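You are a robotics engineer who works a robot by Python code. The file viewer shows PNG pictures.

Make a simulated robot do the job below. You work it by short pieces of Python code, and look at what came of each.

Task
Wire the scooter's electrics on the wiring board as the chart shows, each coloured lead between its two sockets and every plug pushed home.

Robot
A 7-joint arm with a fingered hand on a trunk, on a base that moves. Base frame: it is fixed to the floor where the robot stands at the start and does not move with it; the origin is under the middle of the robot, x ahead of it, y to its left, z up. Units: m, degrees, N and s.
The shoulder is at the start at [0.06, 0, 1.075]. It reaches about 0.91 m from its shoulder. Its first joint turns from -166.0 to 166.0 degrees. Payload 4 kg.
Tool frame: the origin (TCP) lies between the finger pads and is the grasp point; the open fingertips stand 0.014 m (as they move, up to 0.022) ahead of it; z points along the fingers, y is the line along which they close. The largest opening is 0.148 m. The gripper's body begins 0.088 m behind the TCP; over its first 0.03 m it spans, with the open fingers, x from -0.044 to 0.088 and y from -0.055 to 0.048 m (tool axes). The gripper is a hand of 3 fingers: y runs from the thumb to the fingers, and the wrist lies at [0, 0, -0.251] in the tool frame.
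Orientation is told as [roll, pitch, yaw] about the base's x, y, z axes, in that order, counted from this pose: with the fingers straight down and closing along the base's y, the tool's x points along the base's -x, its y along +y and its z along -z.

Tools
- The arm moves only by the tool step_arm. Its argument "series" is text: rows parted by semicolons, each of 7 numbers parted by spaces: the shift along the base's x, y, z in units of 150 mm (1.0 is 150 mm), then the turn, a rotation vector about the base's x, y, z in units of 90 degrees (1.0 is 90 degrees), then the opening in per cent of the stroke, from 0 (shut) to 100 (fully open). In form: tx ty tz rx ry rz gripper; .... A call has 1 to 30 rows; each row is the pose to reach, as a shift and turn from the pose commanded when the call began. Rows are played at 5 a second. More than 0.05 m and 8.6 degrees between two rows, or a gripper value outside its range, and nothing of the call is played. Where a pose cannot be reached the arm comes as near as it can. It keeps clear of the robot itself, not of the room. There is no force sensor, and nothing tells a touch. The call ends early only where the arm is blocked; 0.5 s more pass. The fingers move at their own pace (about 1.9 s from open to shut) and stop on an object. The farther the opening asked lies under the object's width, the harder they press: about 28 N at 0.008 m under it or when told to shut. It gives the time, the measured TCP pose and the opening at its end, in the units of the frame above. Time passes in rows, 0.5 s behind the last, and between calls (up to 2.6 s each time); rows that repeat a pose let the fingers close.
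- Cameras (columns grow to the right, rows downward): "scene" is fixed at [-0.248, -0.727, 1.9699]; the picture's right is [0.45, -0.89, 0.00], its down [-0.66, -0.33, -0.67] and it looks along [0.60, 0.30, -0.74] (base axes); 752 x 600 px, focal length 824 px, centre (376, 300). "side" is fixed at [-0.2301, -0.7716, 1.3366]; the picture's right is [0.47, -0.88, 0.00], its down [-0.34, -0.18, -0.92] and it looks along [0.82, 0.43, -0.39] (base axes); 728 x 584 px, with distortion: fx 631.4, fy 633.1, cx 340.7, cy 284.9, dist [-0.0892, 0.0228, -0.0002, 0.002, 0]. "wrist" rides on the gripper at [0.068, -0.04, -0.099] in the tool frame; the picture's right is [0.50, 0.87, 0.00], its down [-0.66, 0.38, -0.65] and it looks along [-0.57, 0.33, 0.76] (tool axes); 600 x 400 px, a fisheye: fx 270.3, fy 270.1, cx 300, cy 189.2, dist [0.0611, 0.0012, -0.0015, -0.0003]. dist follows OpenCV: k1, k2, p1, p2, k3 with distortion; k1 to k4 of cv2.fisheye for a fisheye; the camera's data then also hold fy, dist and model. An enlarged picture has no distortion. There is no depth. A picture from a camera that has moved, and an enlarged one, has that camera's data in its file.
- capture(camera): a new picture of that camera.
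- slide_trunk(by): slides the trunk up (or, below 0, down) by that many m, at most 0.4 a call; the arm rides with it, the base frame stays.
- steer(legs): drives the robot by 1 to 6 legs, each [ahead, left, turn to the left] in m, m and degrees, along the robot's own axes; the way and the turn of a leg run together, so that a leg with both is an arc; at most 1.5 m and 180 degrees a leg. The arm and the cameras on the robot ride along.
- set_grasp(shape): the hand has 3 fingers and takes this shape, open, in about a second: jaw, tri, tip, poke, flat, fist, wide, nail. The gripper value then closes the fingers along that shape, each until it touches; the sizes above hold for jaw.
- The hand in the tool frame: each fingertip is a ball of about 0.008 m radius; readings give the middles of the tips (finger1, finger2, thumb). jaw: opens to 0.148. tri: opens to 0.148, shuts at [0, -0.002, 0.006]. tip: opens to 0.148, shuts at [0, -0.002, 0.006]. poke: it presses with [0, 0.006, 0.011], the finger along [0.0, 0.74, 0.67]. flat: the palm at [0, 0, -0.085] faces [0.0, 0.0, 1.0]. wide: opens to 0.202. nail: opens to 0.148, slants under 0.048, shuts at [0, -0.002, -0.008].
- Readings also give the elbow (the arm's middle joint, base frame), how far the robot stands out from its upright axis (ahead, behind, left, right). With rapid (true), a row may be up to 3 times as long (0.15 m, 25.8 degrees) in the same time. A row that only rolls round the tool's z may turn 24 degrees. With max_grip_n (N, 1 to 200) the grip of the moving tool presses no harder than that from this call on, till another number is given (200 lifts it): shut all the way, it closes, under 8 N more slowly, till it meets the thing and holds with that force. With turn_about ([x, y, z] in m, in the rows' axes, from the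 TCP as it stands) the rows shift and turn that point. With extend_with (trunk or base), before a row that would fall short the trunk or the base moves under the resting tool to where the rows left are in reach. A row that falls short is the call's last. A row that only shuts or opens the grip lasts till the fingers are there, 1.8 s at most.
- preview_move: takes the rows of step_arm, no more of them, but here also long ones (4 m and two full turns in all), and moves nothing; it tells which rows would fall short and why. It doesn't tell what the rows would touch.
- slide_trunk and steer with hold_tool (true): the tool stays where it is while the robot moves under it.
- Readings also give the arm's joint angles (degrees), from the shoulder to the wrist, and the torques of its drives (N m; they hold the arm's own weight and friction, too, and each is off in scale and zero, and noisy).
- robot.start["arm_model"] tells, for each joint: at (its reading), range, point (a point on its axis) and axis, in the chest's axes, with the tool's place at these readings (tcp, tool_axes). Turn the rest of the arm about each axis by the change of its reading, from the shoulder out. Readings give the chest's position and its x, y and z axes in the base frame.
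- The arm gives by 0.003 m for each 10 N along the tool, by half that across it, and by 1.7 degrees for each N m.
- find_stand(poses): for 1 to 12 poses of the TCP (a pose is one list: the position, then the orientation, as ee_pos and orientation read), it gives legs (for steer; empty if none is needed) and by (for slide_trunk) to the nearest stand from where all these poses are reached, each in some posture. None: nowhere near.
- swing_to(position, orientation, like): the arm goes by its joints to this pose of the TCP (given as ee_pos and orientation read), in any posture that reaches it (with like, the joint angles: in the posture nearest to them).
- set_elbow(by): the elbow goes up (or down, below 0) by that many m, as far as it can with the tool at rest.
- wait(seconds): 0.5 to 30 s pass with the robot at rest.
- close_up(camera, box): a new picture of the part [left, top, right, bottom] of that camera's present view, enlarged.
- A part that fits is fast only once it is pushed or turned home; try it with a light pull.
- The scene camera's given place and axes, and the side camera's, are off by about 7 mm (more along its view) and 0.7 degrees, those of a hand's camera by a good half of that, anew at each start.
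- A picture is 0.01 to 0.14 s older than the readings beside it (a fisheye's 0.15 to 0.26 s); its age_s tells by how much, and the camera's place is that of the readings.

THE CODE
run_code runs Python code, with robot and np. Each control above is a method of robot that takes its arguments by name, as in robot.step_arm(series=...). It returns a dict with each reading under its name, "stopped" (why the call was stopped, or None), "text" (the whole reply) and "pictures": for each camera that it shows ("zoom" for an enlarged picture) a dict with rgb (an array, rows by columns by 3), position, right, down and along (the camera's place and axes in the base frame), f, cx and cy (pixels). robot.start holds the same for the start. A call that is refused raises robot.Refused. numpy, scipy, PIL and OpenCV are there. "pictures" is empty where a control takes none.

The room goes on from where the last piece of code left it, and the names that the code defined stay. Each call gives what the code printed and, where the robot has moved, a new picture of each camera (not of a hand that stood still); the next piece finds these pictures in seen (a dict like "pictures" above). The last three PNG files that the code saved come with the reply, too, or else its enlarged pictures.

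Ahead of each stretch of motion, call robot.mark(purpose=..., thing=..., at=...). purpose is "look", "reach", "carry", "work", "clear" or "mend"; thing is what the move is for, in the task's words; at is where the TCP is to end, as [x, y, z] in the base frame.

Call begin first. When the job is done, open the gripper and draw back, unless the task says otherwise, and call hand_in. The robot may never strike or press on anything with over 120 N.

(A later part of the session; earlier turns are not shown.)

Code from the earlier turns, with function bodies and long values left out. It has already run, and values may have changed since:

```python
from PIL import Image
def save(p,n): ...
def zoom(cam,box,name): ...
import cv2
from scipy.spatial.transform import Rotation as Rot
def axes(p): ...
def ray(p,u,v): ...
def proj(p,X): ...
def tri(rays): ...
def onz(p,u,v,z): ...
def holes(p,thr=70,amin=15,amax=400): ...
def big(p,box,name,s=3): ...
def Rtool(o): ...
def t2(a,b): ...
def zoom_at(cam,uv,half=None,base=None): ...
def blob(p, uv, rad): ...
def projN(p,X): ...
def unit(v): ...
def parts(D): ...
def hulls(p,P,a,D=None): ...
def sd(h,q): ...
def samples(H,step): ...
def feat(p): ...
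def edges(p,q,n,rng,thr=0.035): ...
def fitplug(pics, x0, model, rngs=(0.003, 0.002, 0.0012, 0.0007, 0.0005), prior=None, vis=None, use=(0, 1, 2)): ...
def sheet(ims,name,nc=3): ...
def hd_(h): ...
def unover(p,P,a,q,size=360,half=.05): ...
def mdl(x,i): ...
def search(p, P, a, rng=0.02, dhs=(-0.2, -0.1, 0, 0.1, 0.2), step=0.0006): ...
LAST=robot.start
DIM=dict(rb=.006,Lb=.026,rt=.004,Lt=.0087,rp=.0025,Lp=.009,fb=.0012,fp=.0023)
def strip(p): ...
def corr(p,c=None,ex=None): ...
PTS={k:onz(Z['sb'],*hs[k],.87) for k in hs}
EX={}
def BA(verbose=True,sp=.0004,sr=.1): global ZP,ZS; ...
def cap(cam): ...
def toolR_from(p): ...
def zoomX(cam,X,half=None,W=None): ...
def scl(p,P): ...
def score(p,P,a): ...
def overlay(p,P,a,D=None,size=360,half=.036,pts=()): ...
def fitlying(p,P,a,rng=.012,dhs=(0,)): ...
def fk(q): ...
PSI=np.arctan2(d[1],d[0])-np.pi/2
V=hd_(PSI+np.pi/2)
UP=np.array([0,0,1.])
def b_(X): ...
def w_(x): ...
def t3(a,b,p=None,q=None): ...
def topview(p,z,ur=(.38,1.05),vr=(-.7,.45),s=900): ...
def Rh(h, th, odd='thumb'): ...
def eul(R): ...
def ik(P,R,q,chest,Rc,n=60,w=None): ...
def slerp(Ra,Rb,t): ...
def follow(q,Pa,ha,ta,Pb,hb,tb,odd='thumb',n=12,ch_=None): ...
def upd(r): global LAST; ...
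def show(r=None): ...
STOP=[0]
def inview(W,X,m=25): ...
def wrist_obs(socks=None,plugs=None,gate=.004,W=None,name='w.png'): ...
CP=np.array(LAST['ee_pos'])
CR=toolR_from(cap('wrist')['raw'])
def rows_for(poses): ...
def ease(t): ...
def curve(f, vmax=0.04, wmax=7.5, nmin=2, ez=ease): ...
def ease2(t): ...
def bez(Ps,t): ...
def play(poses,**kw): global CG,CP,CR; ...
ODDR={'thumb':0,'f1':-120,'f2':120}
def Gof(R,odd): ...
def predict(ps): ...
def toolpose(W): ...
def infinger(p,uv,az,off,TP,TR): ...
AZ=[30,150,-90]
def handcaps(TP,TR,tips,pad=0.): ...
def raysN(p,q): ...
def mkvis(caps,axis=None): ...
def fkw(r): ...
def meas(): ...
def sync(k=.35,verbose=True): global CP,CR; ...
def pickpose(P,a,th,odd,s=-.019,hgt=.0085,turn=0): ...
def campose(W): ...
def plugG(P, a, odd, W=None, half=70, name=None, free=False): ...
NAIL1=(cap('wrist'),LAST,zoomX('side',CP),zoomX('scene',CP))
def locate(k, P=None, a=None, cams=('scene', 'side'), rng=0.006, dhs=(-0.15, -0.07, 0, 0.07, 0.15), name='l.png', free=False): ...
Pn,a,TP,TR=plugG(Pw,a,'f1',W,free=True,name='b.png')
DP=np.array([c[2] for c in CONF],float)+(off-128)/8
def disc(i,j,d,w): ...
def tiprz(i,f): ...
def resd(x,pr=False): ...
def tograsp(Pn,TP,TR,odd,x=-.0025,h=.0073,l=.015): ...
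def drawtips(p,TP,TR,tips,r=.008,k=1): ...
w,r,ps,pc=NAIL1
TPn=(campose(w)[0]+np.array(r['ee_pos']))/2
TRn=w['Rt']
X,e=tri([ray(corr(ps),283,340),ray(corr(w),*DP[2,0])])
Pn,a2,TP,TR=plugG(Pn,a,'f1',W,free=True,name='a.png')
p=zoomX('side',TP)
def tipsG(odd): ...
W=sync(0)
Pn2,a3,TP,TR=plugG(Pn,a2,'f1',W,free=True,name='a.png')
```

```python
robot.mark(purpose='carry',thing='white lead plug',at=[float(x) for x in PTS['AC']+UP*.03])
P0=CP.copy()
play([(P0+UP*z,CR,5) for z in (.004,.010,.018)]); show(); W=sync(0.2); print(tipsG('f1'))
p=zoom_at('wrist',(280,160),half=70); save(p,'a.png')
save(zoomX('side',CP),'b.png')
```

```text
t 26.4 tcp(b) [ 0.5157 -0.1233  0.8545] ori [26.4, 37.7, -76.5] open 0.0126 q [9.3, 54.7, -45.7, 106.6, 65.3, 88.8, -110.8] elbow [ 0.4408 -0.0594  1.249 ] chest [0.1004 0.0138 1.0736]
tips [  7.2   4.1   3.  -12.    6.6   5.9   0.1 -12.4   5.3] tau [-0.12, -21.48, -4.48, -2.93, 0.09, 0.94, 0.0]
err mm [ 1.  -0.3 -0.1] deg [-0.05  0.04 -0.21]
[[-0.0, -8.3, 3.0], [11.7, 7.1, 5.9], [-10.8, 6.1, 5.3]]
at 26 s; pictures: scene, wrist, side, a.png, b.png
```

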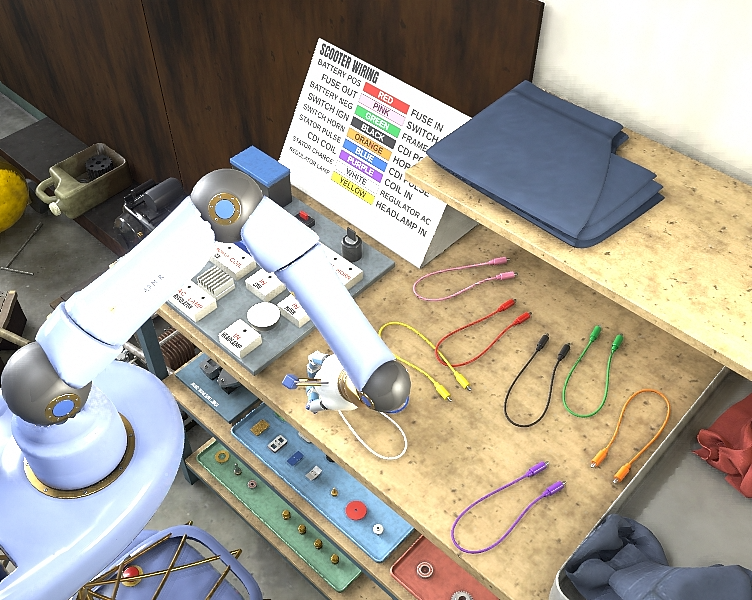

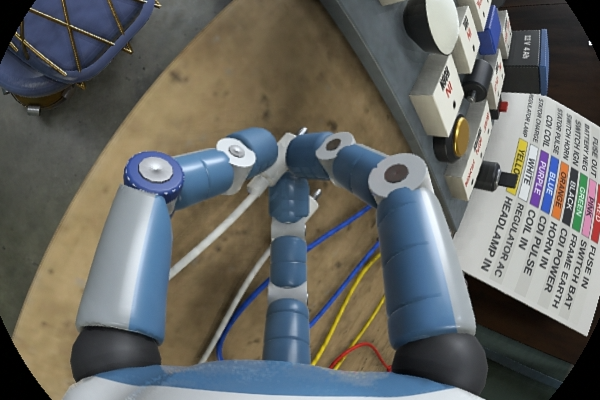

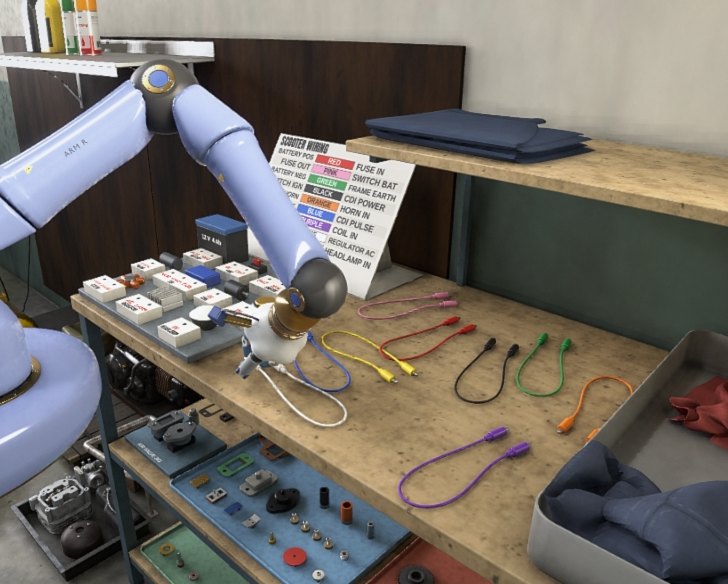

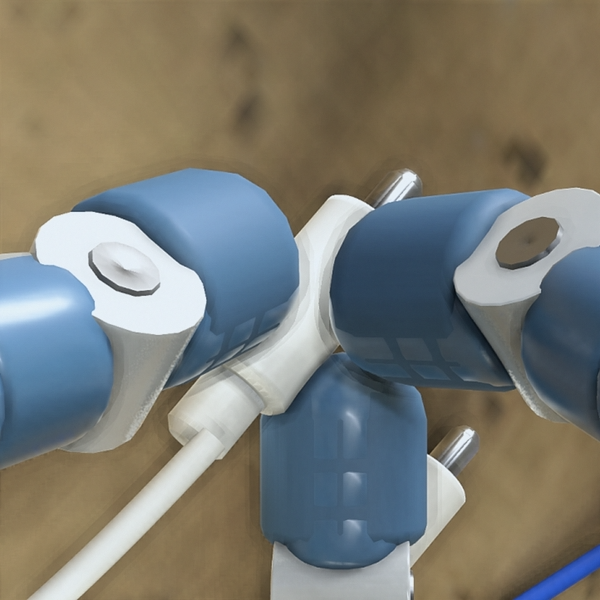

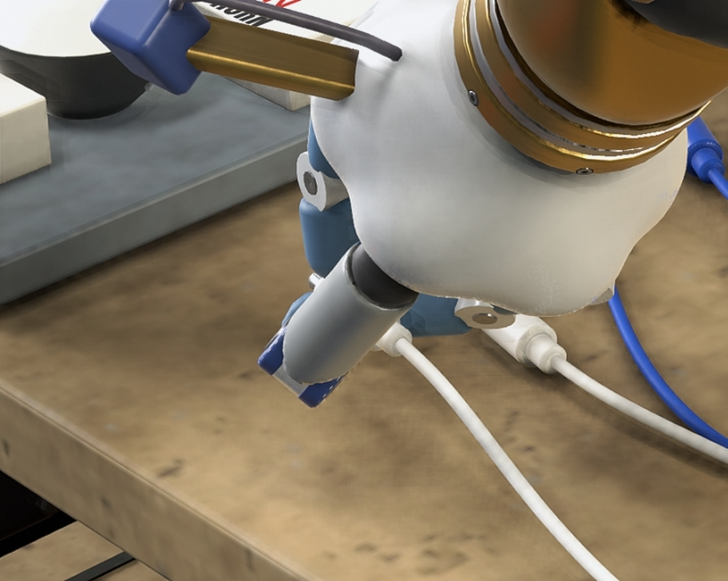

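```python
def axG(al,be): # al: towards the odd finger, be: sideways
    return unit([np.tan(be),-np.sin(al),np.cos(al)])
def colvis(p,q,P,inner=None):
    return np.ones(len(q),bool)
def fingermask(p):
    if 'fm' not in p:
        x=p['rgb'].astype(float); r,g,b=x[...,0],x[...,1],x[...,2]
        m=((b>r*1.22+4)&(b>g*1.02)&(g>r*1.1)&(b<g*1.62)).astype(np.uint8); m=cv2.morphologyEx(m,cv2.MORPH_OPEN,np.ones((3,3)))
        p['fm']=m
    return p['fm']
def inhand(g0,al,be,odd,cams=('wrist',),name='a.png',rngs=(.003,.002,.001,.0006,.0005),W=None,pad=-.001,pics=None,psig=.004):
    W=W or cap('wrist'); TP,TR=campose(W); G=Gof(TR,odd)
    C=TP+G@(np.array(g0)-axG(al,be)*.012)
    pics=pics or [zoomX(c,C,half=65 if c=='wrist' else None,W=W) for c in cams]
    vis=mkvis(handcaps(TP,TR,LAST['fingertips'],pad),G@axG(al,be))
    def mdl(x,i):
        P=TP+G@x[:3]
        if pics[i]['cam']!='wrist': P=P+x[5:8]
        return P,G@axG(x[3],x[4]),DIM
    x,m,n,E=fitplug(pics,np.r_[g0,al,be,0,0,0],mdl,rngs=rngs,vis=vis,prior=lambda x:np.r_[(x[:3]-g0)/psig*.15,np.repeat(x[5:8]/.0008*.05,9)])
    print('in hand G',x[:3]*1000,'alpha',round(np.degrees(x[3]),1),'beta',round(np.degrees(x[4]),1),'off',x[5:]*1000,round(m,2),[sum(len(z) for z in e[0]) for e in E])
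    if name:
        ims=[]
        for i,p in enumerate(pics):
            P,a,_=mdl(x,i); sc=scl(p,P); pts=[]
            im=overlay(p,P,a,size=600,half=.032); c=projN(p,P-a*.013)[0]; h=.032*sc; k=600/(2*h)
            for z in np.vstack(E[i][0]): cv2.circle(im,tuple(np.round((z-(c-h))*k-.5).astype(int)),1,(255,0,0),-1)
            ims.append(im)
        sheet(ims,name,len(ims))
    return x[:3],x[3],x[4],pics
g,al,be,pics=inhand(np.array([-.0015,-.006,.0185]),np.radians(48),-.03,'f1')
```

```text
in hand G [-3.0816 -6.6653 16.8396] alpha 45.9 beta -3.0 off [0. 0. 0.] 0.02 [58]
at 26 s; pictures: a.png
```

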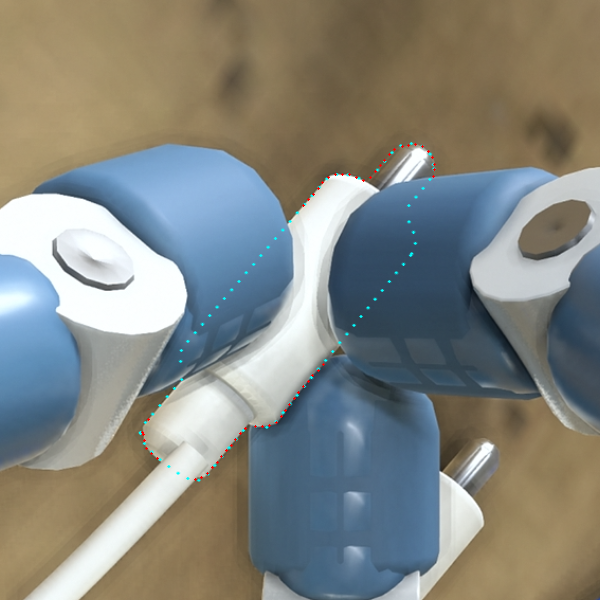

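```python
hb=b_(PTS['HEADIN'])
R1=Rh(90,0,'f1'); G1=Gof(R1,'f1'); tipg=np.array([0,-.0095,.026])
P1=w_([hb[0]-.015,hb[1]-.027-.014,ZS+.014])-G1@tipg
Pa,Ra=CP.copy(),CR.copy()
ps=curve(lambda t:(bez([Pa,Pa+UP*.05,P1-V*.04+UP*.01,P1],t),slerp(Ra,R1,t),5),vmax=.025,wmax=7,ez=ease2)
print(len(ps)); play(ps); show(); W=sync(.3); print(tipsG('f1'))
wrist_obs(socks=['AC','LAMP','HEADIN','HORNIN','COILIN','CCOIL','CPOWER','SHORN','SIGN','CHARGE','SPULSE'],plugs=['blue1','blue2','yellow1','yellow2','purple1'],gate=.008,W=W); BA(sp=.0007)
save(zoomX('side',CP-UP*.015),'b.png'); save(zoomX('scene',CP-UP*.015),'c.png')
```

```text
9
t 28.7 tcp(b) [ 0.4846 -0.0047  0.9032] ori [-0.2, 0.0, -75.7] open 0.012 q [-60.5, 35.1, -76.2, 131.9, 47.1, 49.6, -77.8] elbow [0.2908 0.1693 1.3443] chest [0.1004 0.0138 1.0737]
tips [  7.2   4.1   3.  -13.3   6.8   5.2   0.1 -12.4   5.3] tau [-0.16, -12.27, -4.69, -3.44, 0.08, -0.01, -0.1]
err mm [-0.9  0.5  1.1] deg [-0.06  0.17  0.21]
[[-0.0, -8.3, 3.0], [12.5, 8.1, 5.2], [-10.8, 6.1, 5.3]]
LAMP 5.1 NO; HEADIN 3.8 ok; HORNIN -; COILIN 4.4 ok; CCOIL 5.1 ok; SHORN -; SIGN -; blue1 3.5 0.06 80 NO; blue2 3.4 0.11 91 NO; yellow1 3.1 0.16 141 ok; yellow2 3.3 0.03 143 ok; purple1 fail; 
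scene [14.3979  7.0784 -8.4949] [-0.0414 -0.0324  0.0783] sd [2.1124 1.8787 2.7154] rms 0.271812912725411
side [-7.9792 -3.6099  4.8794] [-0.4023 -0.0742 -0.3334] sd [1.3735 1.4531 1.5787] rms 0.3250258276341963
wrist [-1.165   6.8761  1.5335] [-0.4008  0.0424 -0.1521] sd [0.8508 0.7894 1.138 ] rms 0.4262376679351283
ZS 0.858934023571283 ZP 0.8267165852477601 sd AC [1.3551 0.9171 1.1273]
0 [-0.0841  0.2796 -0.0262] [ 0.046   0.0268 -0.0309]
1 [-0.5301  0.0414  0.722 ] [ 0.0628 -0.0994  0.0279]
2 [ 0.3984 -0.0536  0.4257] [-0.014   0.0009  0.1508]
3 [ 0.2729  0.1108 -0.7891] [-0.0024  0.0169 -0.054 ]
4 [-0.1829 -0.4462 -0.2615] [ 0.034   0.0227 -0.0429]
at 29 s; pictures: scene, wrist, side, w.png, b.png, c.png
```

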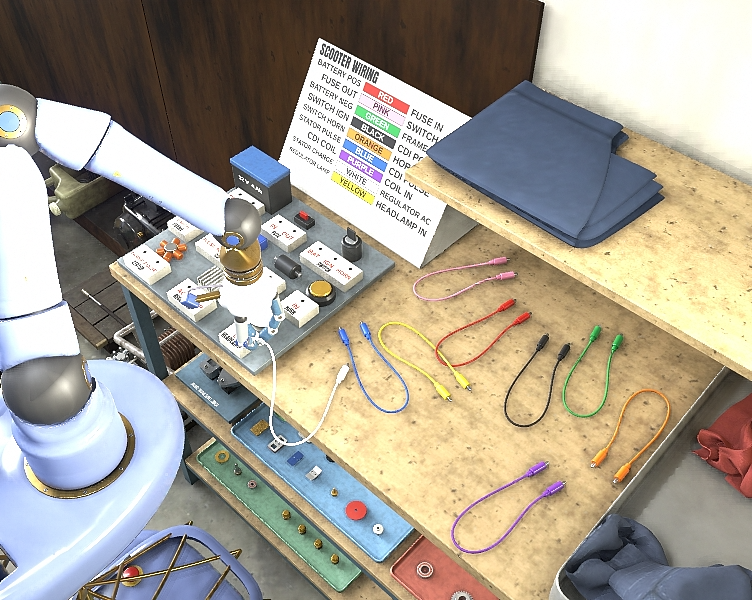

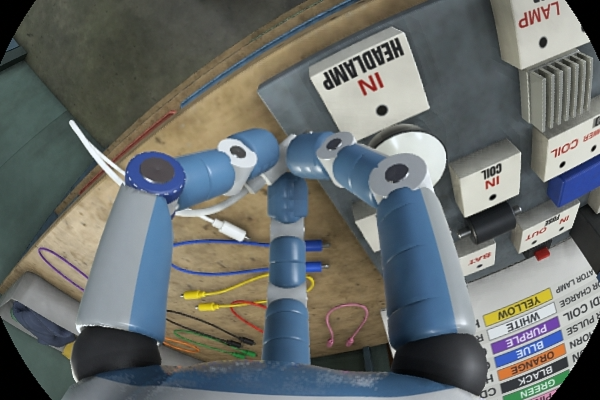

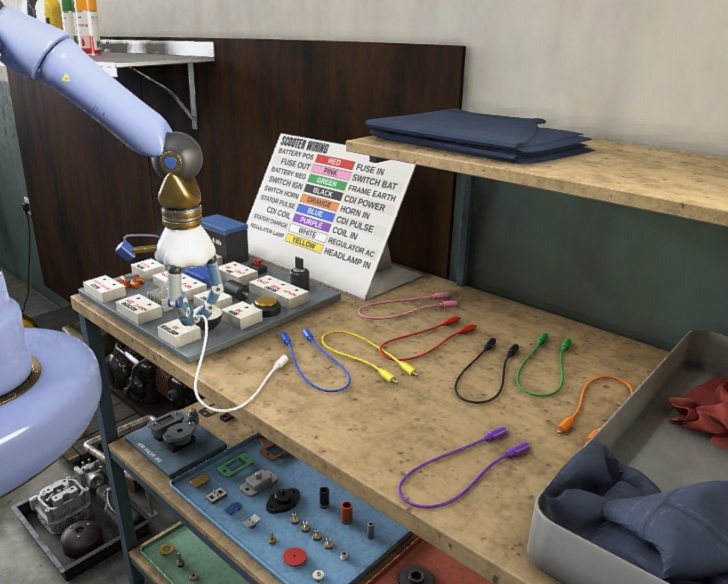

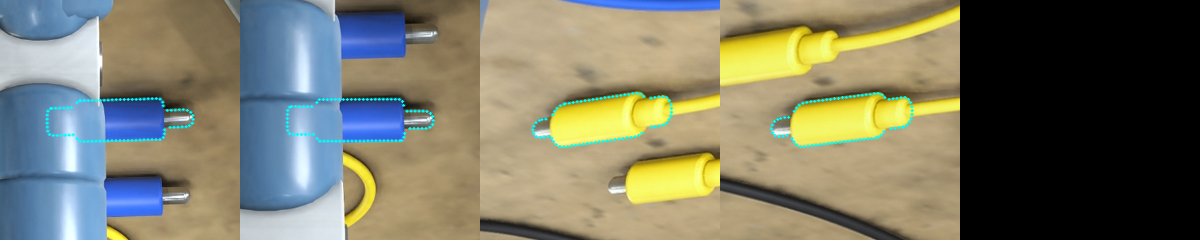

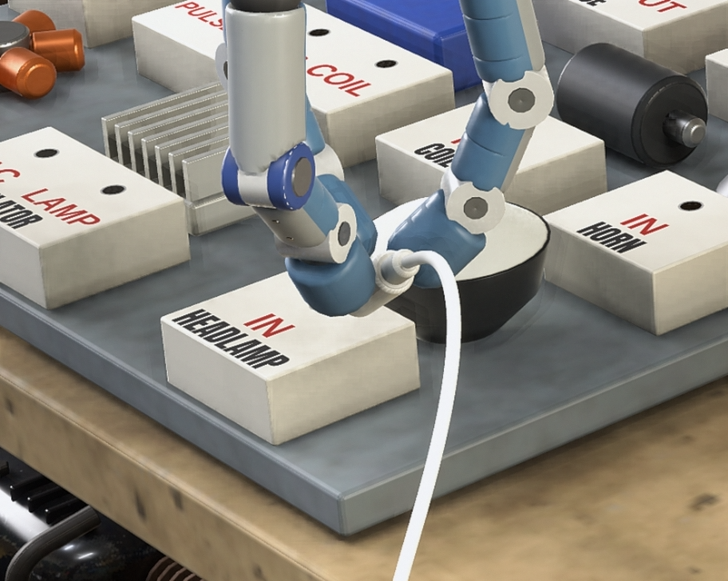

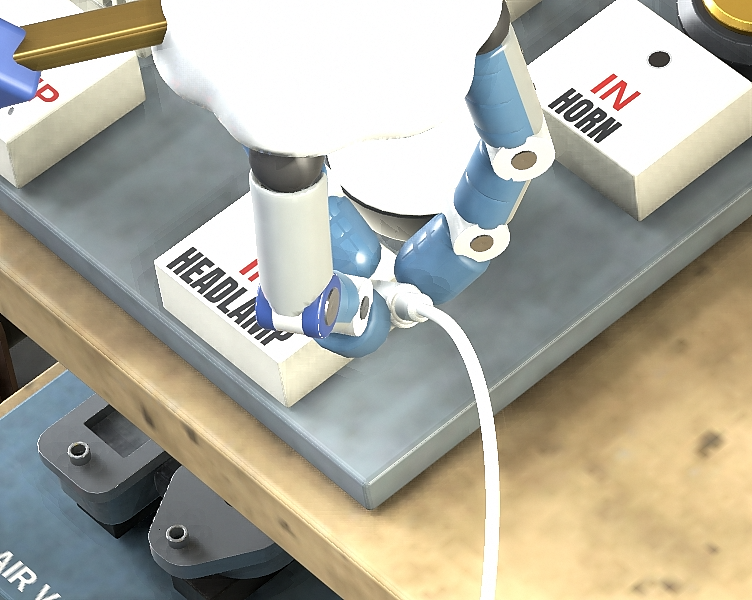

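```python
ZT=ZP-.006
SC,DC=cap('scene'),cap('side')
def cord(sp,dp):
    sp=np.array(sp,float);dp=np.array(dp,float); dd=np.vstack([dp[i]+(dp[i+1]-dp[i])*np.linspace(0,1,20)[:,None] for i in range(len(dp)-1)]); rs=[ray(DC,*q) for q in dd]
    for q in sp:
        r=ray(SC,*q); c=[tri([r,s]) for s in rs]; i=int(np.argmin([z[1][0] for z in c])); print(q,b_(c[i][0]-UP*ZT),round(c[i][1][0],4))
cord([(272,352),(274,400),(278,430),(295,444),(315,432),(330,400),(338,382)],[(205,322),(205,345),(198,370),(195,388),(203,404),(225,410),(245,403),(262,387),(276,369)])
g,al,be,pics=inhand(np.array([-.001,-.006,.0195]),np.radians(46),-.05,'f1',cams=('wrist','side','scene'))
```

```text
[272. 352.] [ 0.6504  0.1805 -0.2678] 0.0004
[274. 400.] [ 0.4248 -0.1179  0.0685] 0.0001
[278. 430.] [ 0.3805 -0.1784  0.0944] 0.0002
[295. 444.] [ 0.4128 -0.1733  0.0136] 0.0001
[315. 432.] [ 0.4541 -0.1763  0.0052] 0.0003
[330. 400.] [ 0.5196 -0.1441 -0.0039] 0.0002
[338. 382.] [ 0.5542 -0.1292 -0.0007] 0.0002
in hand G [ 0.3242 -6.3294 19.9014] alpha 50.2 beta 3.2 off [-0.2152 -0.8008 -0.9745] 0.06 [54, 34, 27]
at 29 s; pictures: a.png
```

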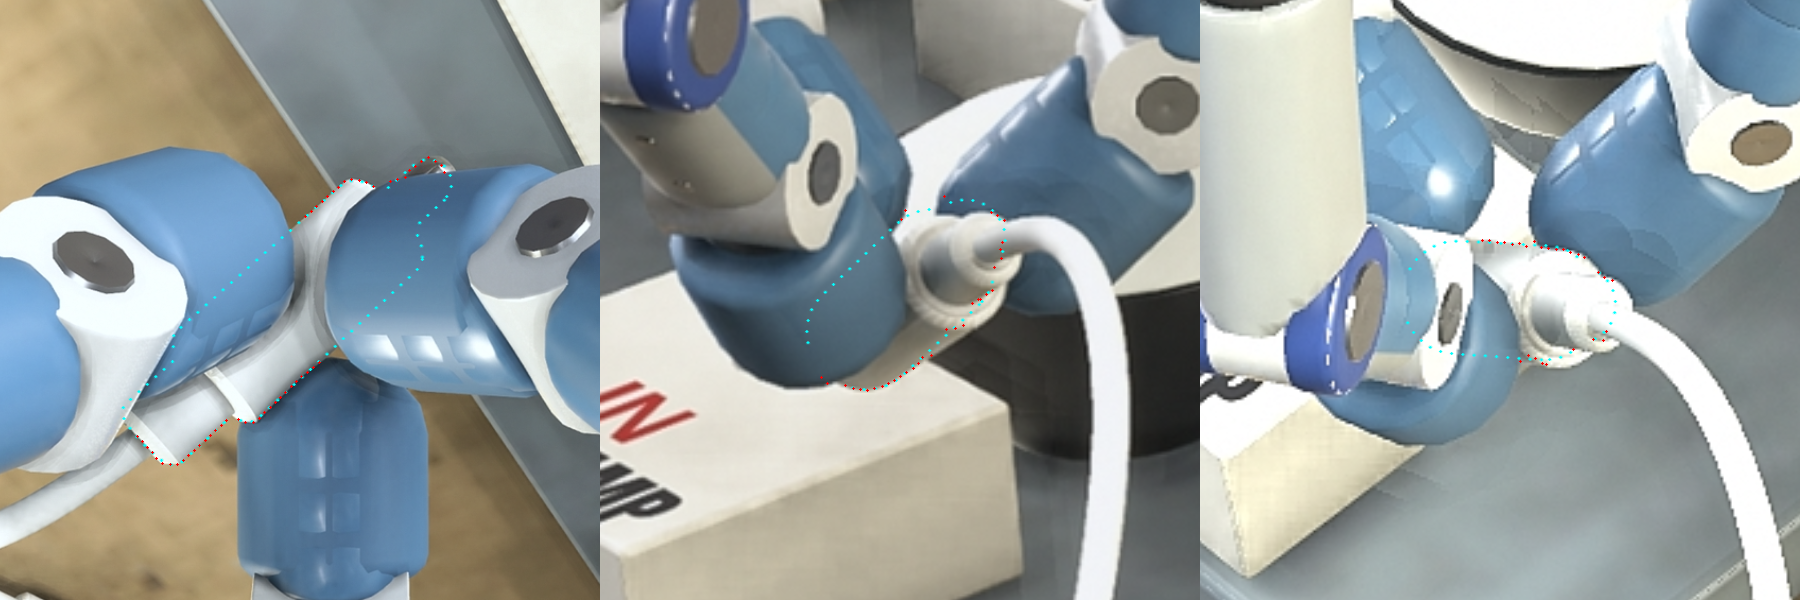

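```python
W=cap('wrist'); p=zoom_at('wrist',(345,95),half=60); p['Rt']=W['Rt']; p=corr(p)
im=p['rgb'].copy(); hb=b_(PTS['HEADIN'])
for du in (-.038,-.02,0,.012):
    for dv in (-.027,.027): cv2.drawMarker(im,tuple(np.round(projN(p,w_(hb+[du,dv,0]))[0]).astype(int)),(255,0,255),cv2.MARKER_CROSS,10,1)
Image.fromarray(im).save('c.png')
vw=hb[1]-.027; G1=Gof(CR,'f1')
def wallpose(y,z): return w_([hb[0]-.015,vw,ZS])-G1@np.array([0,y,z])
Pa=CP.copy(); print(b_(wallpose(-.018,.019)-Pa)*1000)
ps=[(bez([Pa,wallpose(-.022,.019),wallpose(-.017,.019)],t),CR,5) for t in (.3,.65,1)]
ps+=[(wallpose(y,z),CR,5) for y,z in ((-.012,.0195),(-.007,.021),(-.002,.0225),(.002,.023),(.0035,.023))]
play(ps); show(); W=sync(.2); print(tipsG('f1'))
g,al,be,pics=inhand(np.array([0,.009,.026]),np.radians(2),.03,'f1',cams=('wrist','side','scene'),W=W)
```

```text
[  2.0957   7.1557 -25.021 ]
t 30.8 tcp(b) [0.4873 0.0225 0.8821] ori [-0.2, 0.0, -75.7] open 0.0085 q [-61.6, 37.2, -71.6, 132.5, 51.4, 47.3, -76.2] elbow [0.2936 0.1845 1.336 ] chest [0.1004 0.0139 1.0733]
tips [ 7.2  4.1  3.  -6.5  4.1  3.6 -1.  -9.   3.7] tau [-0.3, -13.36, -4.55, -3.49, 0.0, 0.15, -0.03]
err mm [-0.7 -0.3  0.5] deg [-0.04  0.08  0.16]
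[[-0.0, -8.3, 3.0], [6.8, 3.6, 3.6], [-7.3, 5.4, 3.7]]
in hand G [-2.3745  8.7018 25.8135] alpha 0.9 beta -3.2 off [-0.1249  0.4145 -0.3965] 0.04 [19, 19, 13]
at 31 s; pictures: scene, wrist, side, c.png, a.png
```

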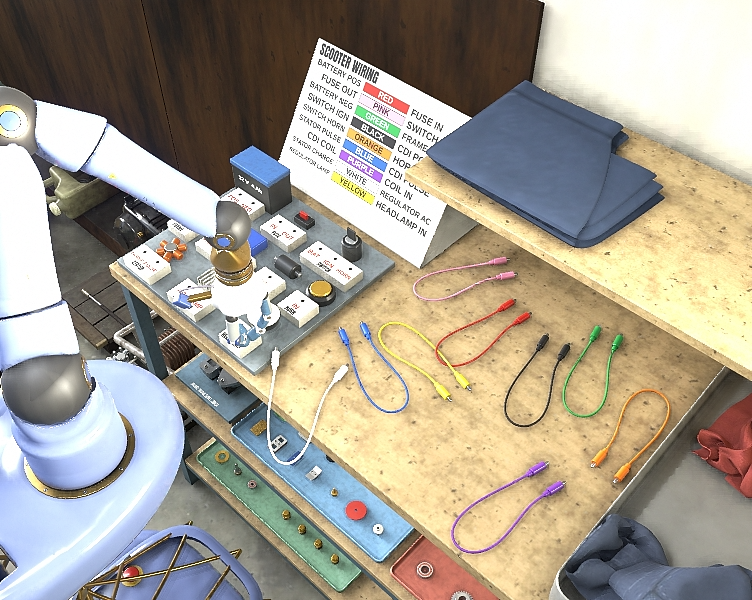

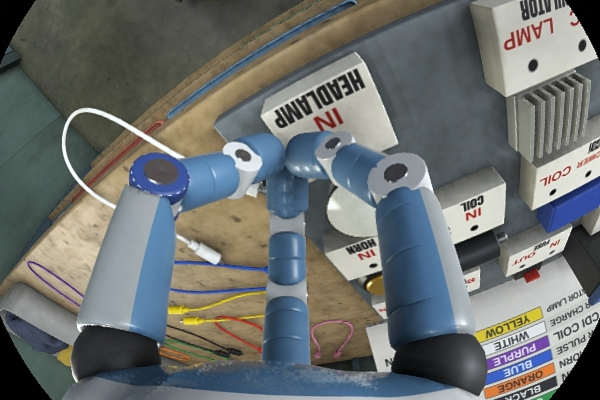

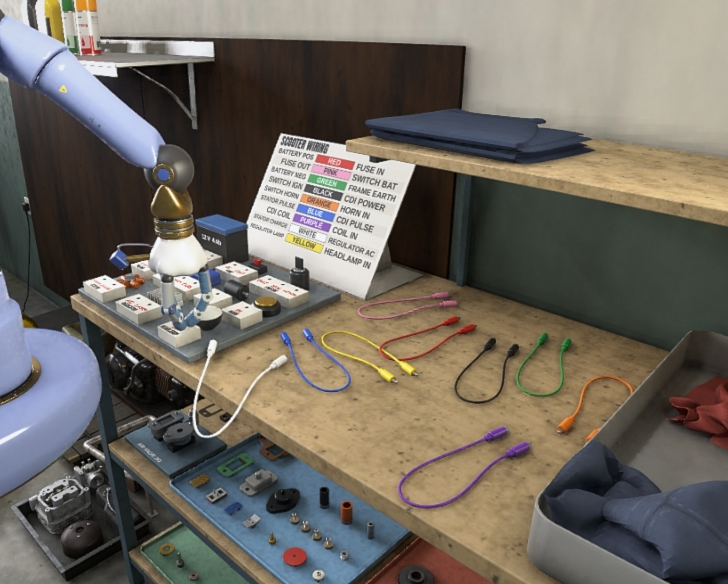

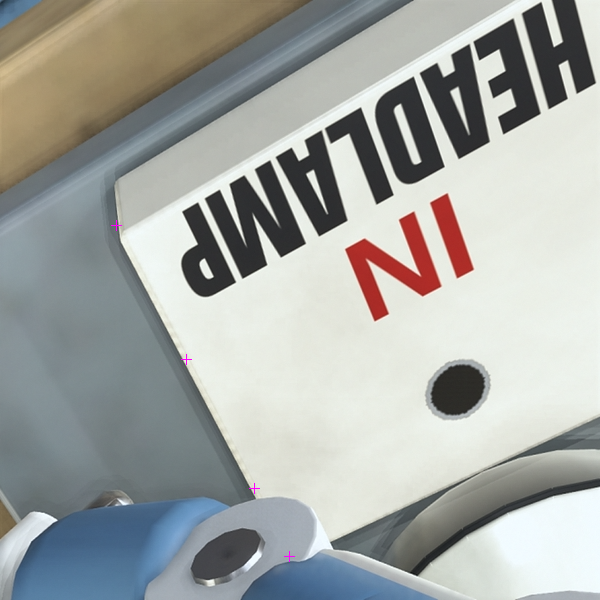

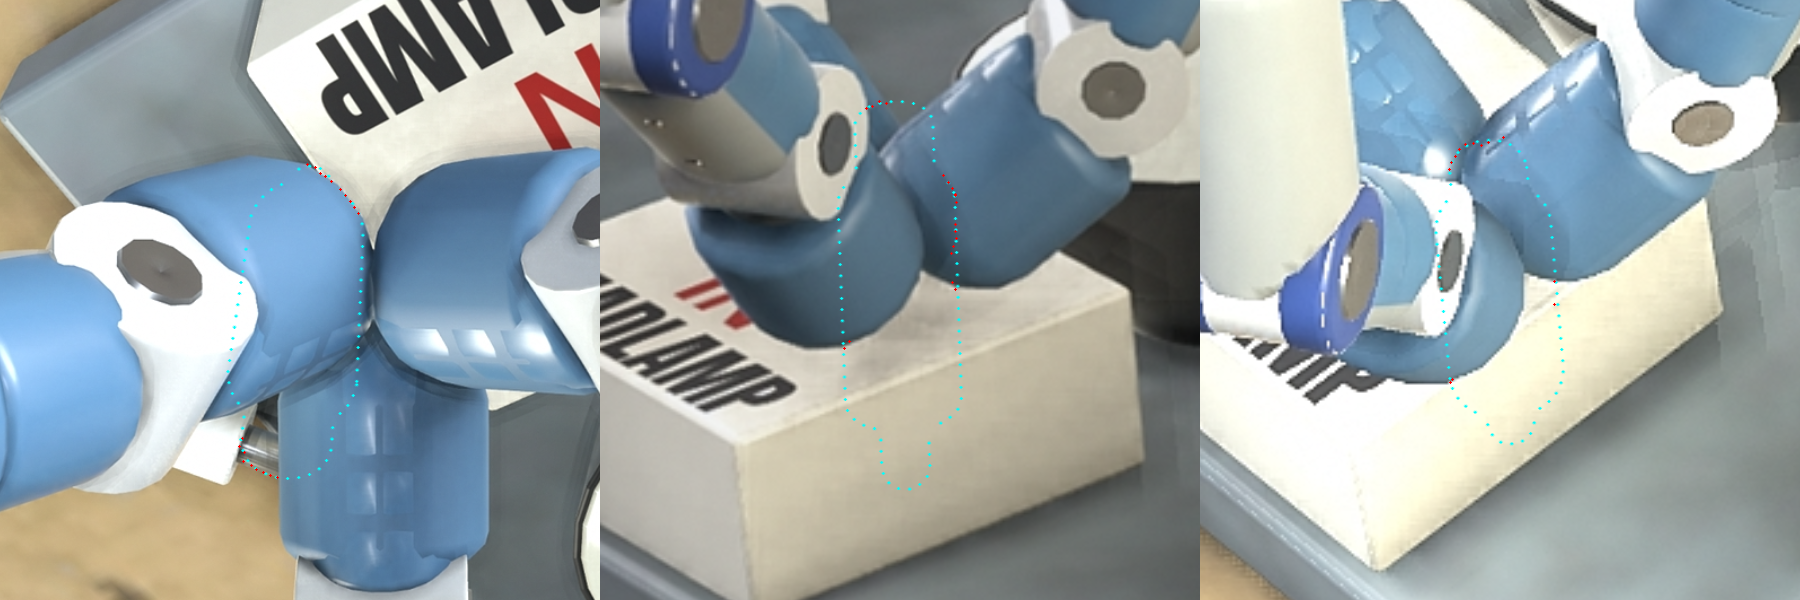

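```python
SC,DC=cap('scene'),cap('side')
def guess(tip,boot,z=None):
    z=ZP if z is None else z
    A=onz(SC,*tip,z);B=onz(SC,*boot,z); a=unit(A-B); return (A+B)/2+a*.013,a
w2=locate('white2',*guess((349,364),(334,383)),name='a.png')
w1=locate('white1',*guess((277,346),(274,372)),name='b.png',free=True)
save(zoom_at('side',(235,385),half=85),'c.png')
```

```text
white2 front(b) [ 0.5821 -0.1207  0.8267] hd 10.5 pitch 0.0 0.14 210
white1 front(b) [ 0.5189 -0.0128  0.8361] hd 41.6 pitch 14.3 0.15 144
at 31 s; pictures: a.png, b.png, c.png
```

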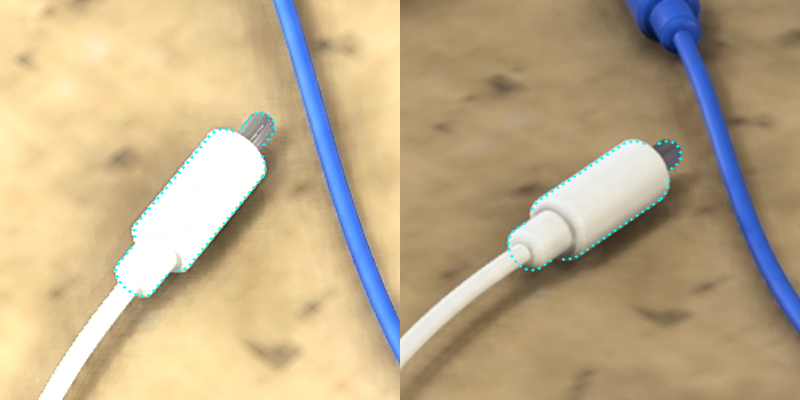

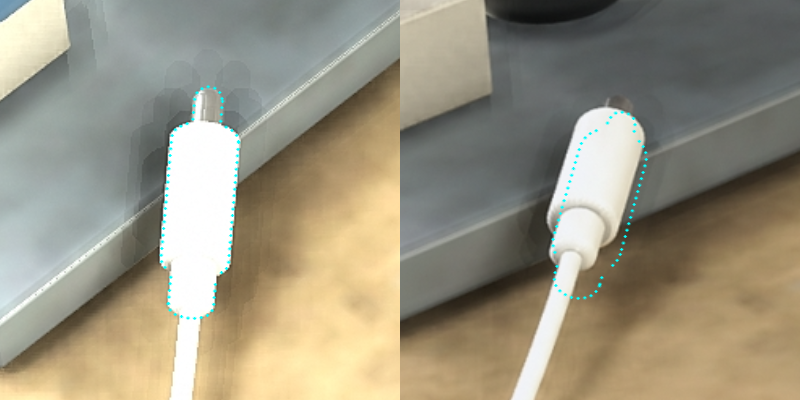

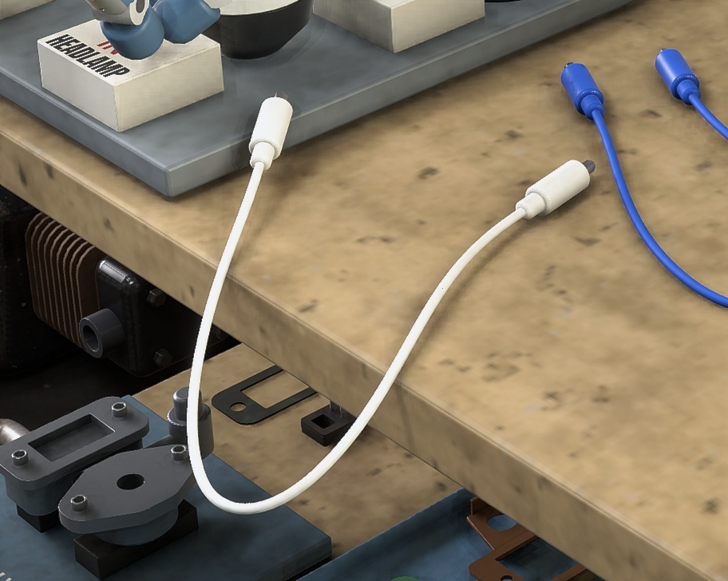

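```python
def fit3(pics,P,a,rngs=(.003,.002,.001,.0006,.0005),name='l.png',pad=.002):
    vis=mkvis(handcaps(CP,CR,LAST['fingertips'],pad),a)
    mdl=lambda x,i:(x[:3],hd_(x[3])*np.cos(x[4])+UP*np.sin(x[4]),DIM); x0=np.r_[P,np.arctan2(a[1],a[0]),np.arcsin(a[2])]
    x,m,n,E=fitplug(pics,x0,mdl,rngs=rngs,vis=vis); P,a,_=mdl(x,0)
    print('front(b)',b_(P),'height',round((P[2]-ZT)*1000,1),'hd',round(np.degrees(np.arctan2(a[1],a[0])-PSI),1),'pitch',round(np.degrees(np.arcsin(a[2])),1),round(m,2),n)
    if name: sheet([overlay(p,P,a,size=400) for p in pics],name,len(pics))
    return P,a
pics=[zoomX(c,w1[0]-w1[1]*.013) for c in ('scene','side')]
def un(p,q): return unover(p,w1[0],w1[1],q,size=400,half=.036)
A,_=tri([ray(pics[0],*un(pics[0],(208,97))),ray(pics[1],*un(pics[1],(220,104)))]); B,_=tri([ray(pics[0],*un(pics[0],(191,303))),ray(pics[1],*un(pics[1],(172,256)))])
a=unit(A-B); print(np.linalg.norm(A-B)); w1=fit3(pics,A-a*.007,a,name='a.png')
# board edge and top
pe=pics[0]
for q in [(290,90),(100,222)]: print([b_(onz(pe,*un(pe,q),ZT+h)) for h in (.012,.016)])
X,e=tri([ray(SC,254,372.5),ray(DC,189,355.5)]); print(b_(X),X[2]-ZT,ZS-ZT)
```

```text
0.04085439142320337
front(b) [ 0.5152 -0.0178  0.8434] height 22.6 hd 41.8 pitch 11.7 0.14 208
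[array([ 0.5379, -0.0142,  0.8327]), array([ 0.5359, -0.0168,  0.8367])]
[array([ 0.4941, -0.0116,  0.8327]), array([ 0.4923, -0.0143,  0.8367])]
[ 0.4615 -0.0225  0.8412] 0.020493174527007052 0.03821743832352287
at 31 s; pictures: a.png
```

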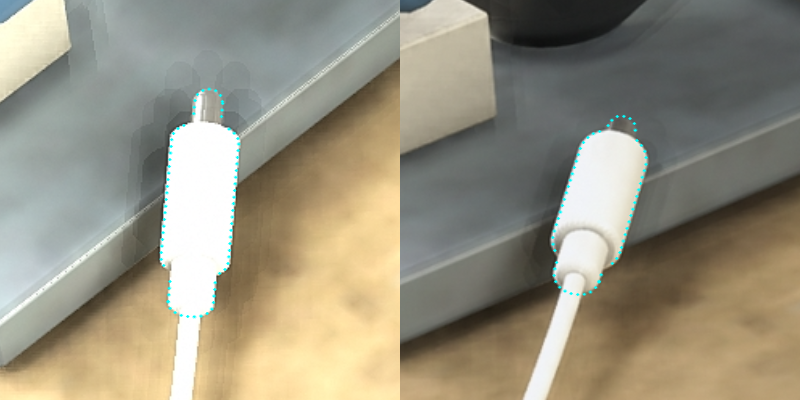

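```python
def Gfor(a,al,roll=0.):
    # grasp frame for a plug along a, at angle al to the fingers; roll>0 lifts the left side
    a=unit(a); x=unit(np.cross(a,UP)); n=np.cross(a,x)   # n points down
    Rr=Rot.from_rotvec(a*np.radians(roll)).as_matrix(); x,n=Rr@x,Rr@n; t=np.radians(al)
    return np.array([x,-np.sin(t)*a+np.cos(t)*n,np.cos(t)*a+np.sin(t)*n]).T,n
def RofG(G,odd): return G@Rot.from_euler('z',ODDR[odd],degrees=True).as_matrix()
MG=np.array([0,.0075,.0055])
def graspose(P,a,al,odd,s=-.020,up=.001,roll=0.):
    G,n=Gfor(a,al,roll); return P+a*s-n*up-G@MG,RofG(G,odd)
def links(TP,TR,r):
    out=[]
    for i,az in enumerate(AZ):
        er=hd_(np.radians(az)); dip=(.0313,-.0125) if i==2 else (.037,-.0095); pip=(.052,-.041)
        out.append([TP+TR@(er*(q[0]+k*(r-.0185))+UP*q[1]) for q,k in (((.0185,.006),1),(dip,.85),(pip,.8),((.0395,-.091),0))])
    return np.array(out)
P,a=w1
for al_,ro,s in ((48,15,-.021),(52,20,-.021),(52,20,-.023)):
    TP1,R1=graspose(P,a,al_,'f1',s=s,up=0.0,roll=ro); L=links(TP1,R1,.018)
    print(al_,ro,s); 
    for f in L: print('   ',[np.round((b_(X)-[0,0,ZT])*1000).tolist() for X in f[:3]])
ch=np.array(LAST['chest position']); Rc=np.array(LAST['chest axes']).T
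def pathik(way,q,ch,n=10,verbose=True):
    for (Pa,Ra),(Pb,Rb) in zip(way,way[1:]):
        for t in np.linspace(0,1,n+1)[1:]: q,e,el=ik(Pa+(Pb-Pa)*t,slerp(Ra,Rb,t),q,ch,Rc,12)
        if verbose: print('   ',np.round(q),round(e,3),b_(el))
    return q
ins=lambda k,g=35,h=180,odd='f1':(PTS[k]+UP*.03,Rh(h,-g,odd))
for dz in (0,-.12,-.2):
    print(dz); pathik([(CP,CR),(TP1,R1),(TP1+UP*.08,Rh(110,0,'f1')),ins('AC'),ins('CHARGE'),ins('BPOS'),ins('SHORN'),ins('HORNIN'),ins('HEADIN')],LAST['joint angles'],ch+UP*dz)
```

```text
48 15 -0.021
    [[514.0, -24.0, 38.0], [518.0, -30.0, 61.0], [511.0, -47.0, 91.0]]
    [[510.0, -42.0, 13.0], [508.0, -66.0, 10.0], [498.0, -99.0, 19.0]]
    [[489.0, -21.0, 21.0], [469.0, -28.0, 29.0], [437.0, -37.0, 42.0]]
52 20 -0.021
    [[516.0, -24.0, 37.0], [522.0, -30.0, 59.0], [519.0, -48.0, 89.0]]
    [[510.0, -42.0, 12.0], [509.0, -66.0, 9.0], [501.0, -99.0, 18.0]]
    [[489.0, -21.0, 22.0], [470.0, -29.0, 32.0], [440.0, -40.0, 48.0]]
52 20 -0.023
    [[515.0, -25.0, 36.0], [520.0, -31.0, 59.0], [518.0, -49.0, 89.0]]
    [[508.0, -43.0, 11.0], [507.0, -67.0, 9.0], [500.0, -100.0, 18.0]]
    [[487.0, -23.0, 22.0], [468.0, -30.0, 32.0], [439.0, -41.0, 48.0]]
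0
    [  3.  51. -44. 131.  85.  86. -91.] 0.0 [ 0.438  -0.0254  1.2635]
    [-54.  30. -74. 127.  38.  51. -94.] 0.0 [0.2922 0.1355 1.3608]
    [ -93.   26.  -55.  144.   33.   -6. -107.] 0.0 [0.1806 0.1836 1.3658]
    [-109.   47.  -63.  123.   42.   16.  -96.] 0.0 [0.1076 0.2692 1.2895]
    [ -67.   58.  -50.   84.   41.   26. -109.] 0.0 [0.3045 0.2762 1.2321]
    [  -2.   33.   -2.  111.   34.    1. -153.] 0.0 [0.3753 0.0196 1.3352]
    [  12.   21.   15.  136.   27.  -13. -148.] 0.0 [ 0.3144 -0.0094  1.3742]
    [  16.    7.   26.  147.   23.  -21. -136.] 0.125 [0.2344 0.0095 1.4039]
-0.12
    [-10.  33. -61. 132.  73.  89. -74.] 0.0 [0.3618 0.0176 1.2257]
    [-76.  13. -93. 116.  14.  65. -73.] 0.0 [0.2136 0.0775 1.2818]
    [-134.   28. -104.  137.   22.   21. -103.] 0.0 [0.0817 0.1459 1.2551]
    [-121.   41.  -83.  118.   27.   33.  -91.] 0.0 [0.0754 0.2229 1.2059]
    [ -70.   50.  -59.   79.   34.   40. -106.] 0.0 [0.2835 0.2562 1.1556]
    [ -33.   25.  -40.  106.   42.   24. -154.] 0.0 [0.3144 0.0843 1.2467]
    [ -57.    6.  -58.  130.   19.   13. -136.] 0.0 [0.2149 0.0414 1.2865]
    [-48. -21. -33. 147. -57.  23. -57.] 0.025 [ 0.1158 -0.0659  1.2795]
-0.2
    [-21.  19. -72. 128.  64.  89. -59.] 0.0 [0.2871 0.026  1.1873]
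    [-66.  -8. -67. 105.  -8.  78. -50.] 0.0 [ 0.177  -0.0312  1.2086]
    [-78. -13. -30. 129. -46.  47. -45.] 0.0 [ 0.1683 -0.0356  1.2083]
    [-82.   7. -26. 110. -35.  49. -43.] 0.0 [0.1861 0.0841 1.2037]
    [-50.  35. -22.  70.  -9.  48. -81.] 0.0 [0.3132 0.1718 1.1312]
    [ -14.   15.  -16.   98.    9.   32. -126.] 0.0 [0.283  0.034  1.1885]
    [ -20.   -4.  -17.  122.   -6.   28. -114.] 0.0 [0.1739 0.0073 1.2117]
    [-17. -25.  -5. 139. -17.  32. -97.] 0.0 [ 0.0568 -0.0213  1.1938]
at 31 s; pictures: none, as the robot has not moved
```

```python
P,a=w1; TP1,R1=graspose(P,a,50,'f1',s=-.0215,up=.0005,roll=18); G1,n1=Gfor(a,50,18)
Ph=TP1+UP*.032-a*.008
robot.mark(purpose='mend',thing='white lead plug',at=[float(x) for x in TP1])
Pa,Ra=CP.copy(),CR.copy()
ps=curve(lambda t:(bez([Pa,Pa+UP*.035,Ph+UP*.04,Ph],t),slerp(Ra,R1,t),16),vmax=.025,wmax=8,ez=ease2)
print(len(ps),robot.preview_move(series=rows_for(ps))['text'])
play(ps); show()
r=upd(robot.slide_trunk(by=-.16,hold_tool=True)); show(); W=sync(.7)
G=Gof(W['Rt'],'f1'); TP,TR=campose(W); g0=G.T@(P-TP); ag=G.T@a
g,al,be,pics=inhand(g0,np.arctan2(-ag[1],ag[2]),np.arcsin(ag[0]),'f1',W=W,pad=0,psig=.001); print(g0*1000)
```

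```text
12 every row is in reach
fingertips at the last pose, as now bent (base frame): [[0.474, -0.173, 0.883], [0.47, -0.179, 0.871], [0.462, -0.167, 0.875]]
t 33.7 tcp(b) [ 0.4971 -0.0395  0.8798] ori [10.9, 53.6, -123.7] open 0.0248 q [1.7, 47.2, -48.4, 133.3, 83.2, 88.6, -91.3] elbow [ 0.423  -0.0203  1.2815] chest [0.1003 0.014  1.0728]
tips [ 16.4  10.4   5.6 -16.9   9.7   6.8   0.  -20.4   6.1] tau [0.46, -16.68, -3.21, -2.06, 0.14, 1.07, -0.02]
t 36.7 tcp(b) [ 0.497  -0.0397  0.8794] ori [10.8, 53.5, -123.7] open 0.0248 q [-16.3, 18.4, -68.1, 130.4, 64.7, 86.3, -63.5] elbow [0.2837 0.0128 1.2325] chest [0.0999 0.0143 0.9139]
tips [ 16.4  10.4   5.6 -16.9   9.7   6.8   0.  -20.4   6.1] tau [0.29, -9.03, -1.84, -3.9, 0.54, 0.94, -0.07]
err mm [ 0.3 -1.1  0.3] deg [ 0.01  0.18 -0.01]
in hand G [ 8.2726  8.7305 42.9992] alpha 47.7 beta 0.8 off [0. 0. 0.] 0.05 [93]
[ 9.1249  8.5168 44.7832]
at 37 s; pictures: scene, wrist, side, a.png
```

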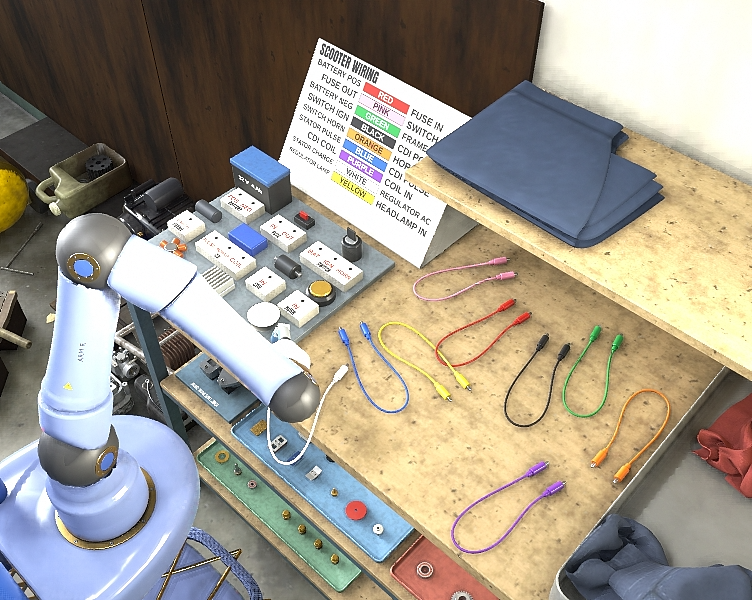

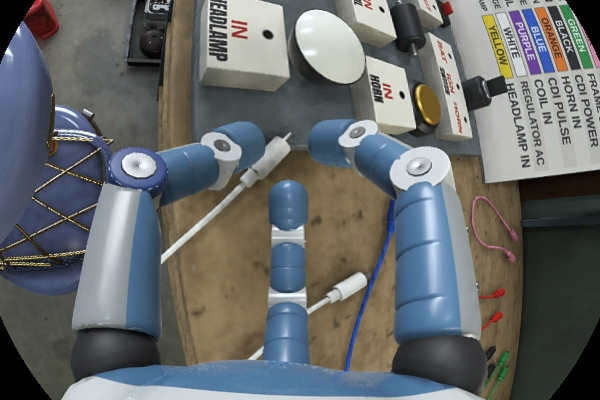

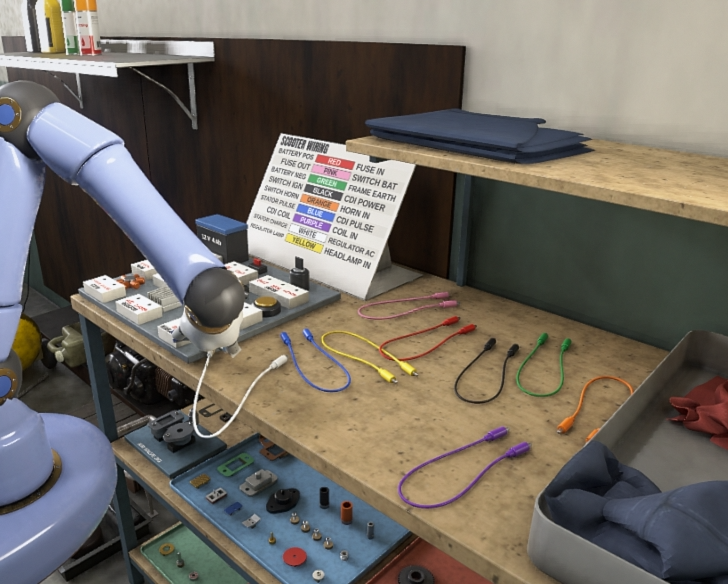

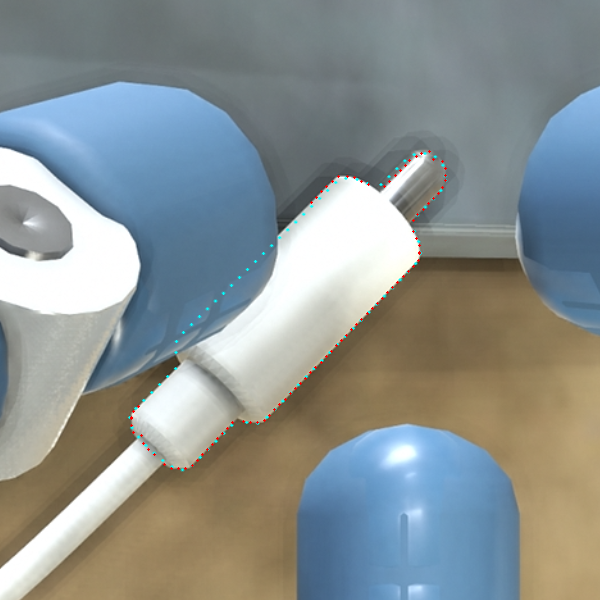

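```python
wrist_obs(socks=['HEADIN','HORNIN','COILIN','SHORN','SIGN','SBAT'],plugs=[],gate=.004,W=W); BA(sp=.0007); ZT=ZP-.006
W=corr(W); pw=corr(pics[0]); fx=[corr(p) for p in (pe,zoomX('side',w1[0]))]
TP,TR=campose(W); ex=EX[STOP[0]]; print(ex[:3]*1000)
G=Gof(TR,'f1')
# keep the wrist view's bearing of the plug, take its height from the fixed cameras
Pc=TP+G@g; uv=projN(pics[0],Pc)[0]; Pz=onz(corr(pw,None,np.r_[ex[:3],0,0,0]),*uv,ZT+.0226)-ex[:3]
print(G.T@(Pz-TP)*1000)
a=unit(G@axG(al,be)*.5+w1[1]*.5)
TP1,R1=graspose(Pz,a,50,'f1',s=-.0215,up=.0003,roll=18); G1,n1=Gfor(a,50,18); d=TP1-TP; print(b_(d)*1000)
Pa=CP.copy(); P0=Pa+d
play([(bez([Pa,P0-n1*.022,P0],t),R1,16) for t in (.25,.55,.8,.95,1,1)],max_grip_n=5); show(); W=sync(.2); print(tipsG('f1'))
G=Gof(W['Rt'],'f1'); g0=G1.T@(Pz-TP1); print(g0*1000)
g,al,be,pics=inhand(g0,np.radians(50),0,'f1',W=W,pad=0,psig=.001)
```

```text
HEADIN 0.8 ok; HORNIN 0.4 ok; SHORN 0.1 ok; SIGN 0.1 ok; SBAT 0.2 ok; 
scene [14.0831  7.3698 -8.6238] [-0.054  -0.0435  0.0894] sd [1.9975 1.7879 2.5426] rms 0.268460501604911
side [-8.1223 -3.5319  4.7819] [-0.4075 -0.0788 -0.3222] sd [1.2921 1.3928 1.4957] rms 0.32475317939610493
wrist [-0.9923  6.8532  1.8263] [-0.4005  0.0361 -0.1608] sd [0.7554 0.6661 1.0905] rms 0.4109258052068998
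ZS 0.8588364437489242 ZP 0.8266057598970475 sd AC [1.1624 0.739  1.0768]
0 [-0.1068  0.3628  0.0412] [ 0.0464  0.0208 -0.0224]
1 [-0.5309  0.1085  0.7978] [ 0.0637 -0.1037  0.0344]
2 [ 0.2113 -0.18    0.3844] [-0.0074 -0.002   0.1601]
3 [ 0.1009  0.0248 -0.8279] [-0.0037  0.0117 -0.0495]
4 [-0.3588 -0.442  -0.1532] [ 0.0369  0.0083 -0.0361]
5 [ 0.5675  0.0507 -0.1671] [ 0.0249  0.0272 -0.0073]
[ 0.5675  0.0507 -0.1671]
[ 8.7418  8.9757 44.3777]
[  5.7571   6.7021 -30.1004]
t 38.4 tcp(b) [ 0.5023 -0.0344  0.8486] ori [9.8, 52.6, -124.3] open 0.0232 q [-13.8, 23.3, -64.2, 131.7, 68.4, 85.4, -67.6] elbow [0.3109 0.0166 1.2182] chest [0.0998 0.0141 0.914 ]
tips [ 16.4  10.4   5.6 -16.9   9.7   6.8  -0.6 -18.    6. ] tau [-0.73, -10.5, -1.44, -3.32, 0.25, 0.82, -0.01]
err mm [-0.3 -1.8 -0.3] deg [0.23 0.08 0.15]
[[0.8, -19.4, 5.6], [16.9, 9.8, 6.8], [-15.3, 9.5, 6.0]]
[ 0.     -8.7771 19.5497]
in hand G [ 3.8095 -7.2051 19.2003] alpha 47.0 beta 6.2 off [0. 0. 0.] 0.06 [82]
at 39 s; pictures: scene, wrist, side, a.png
```

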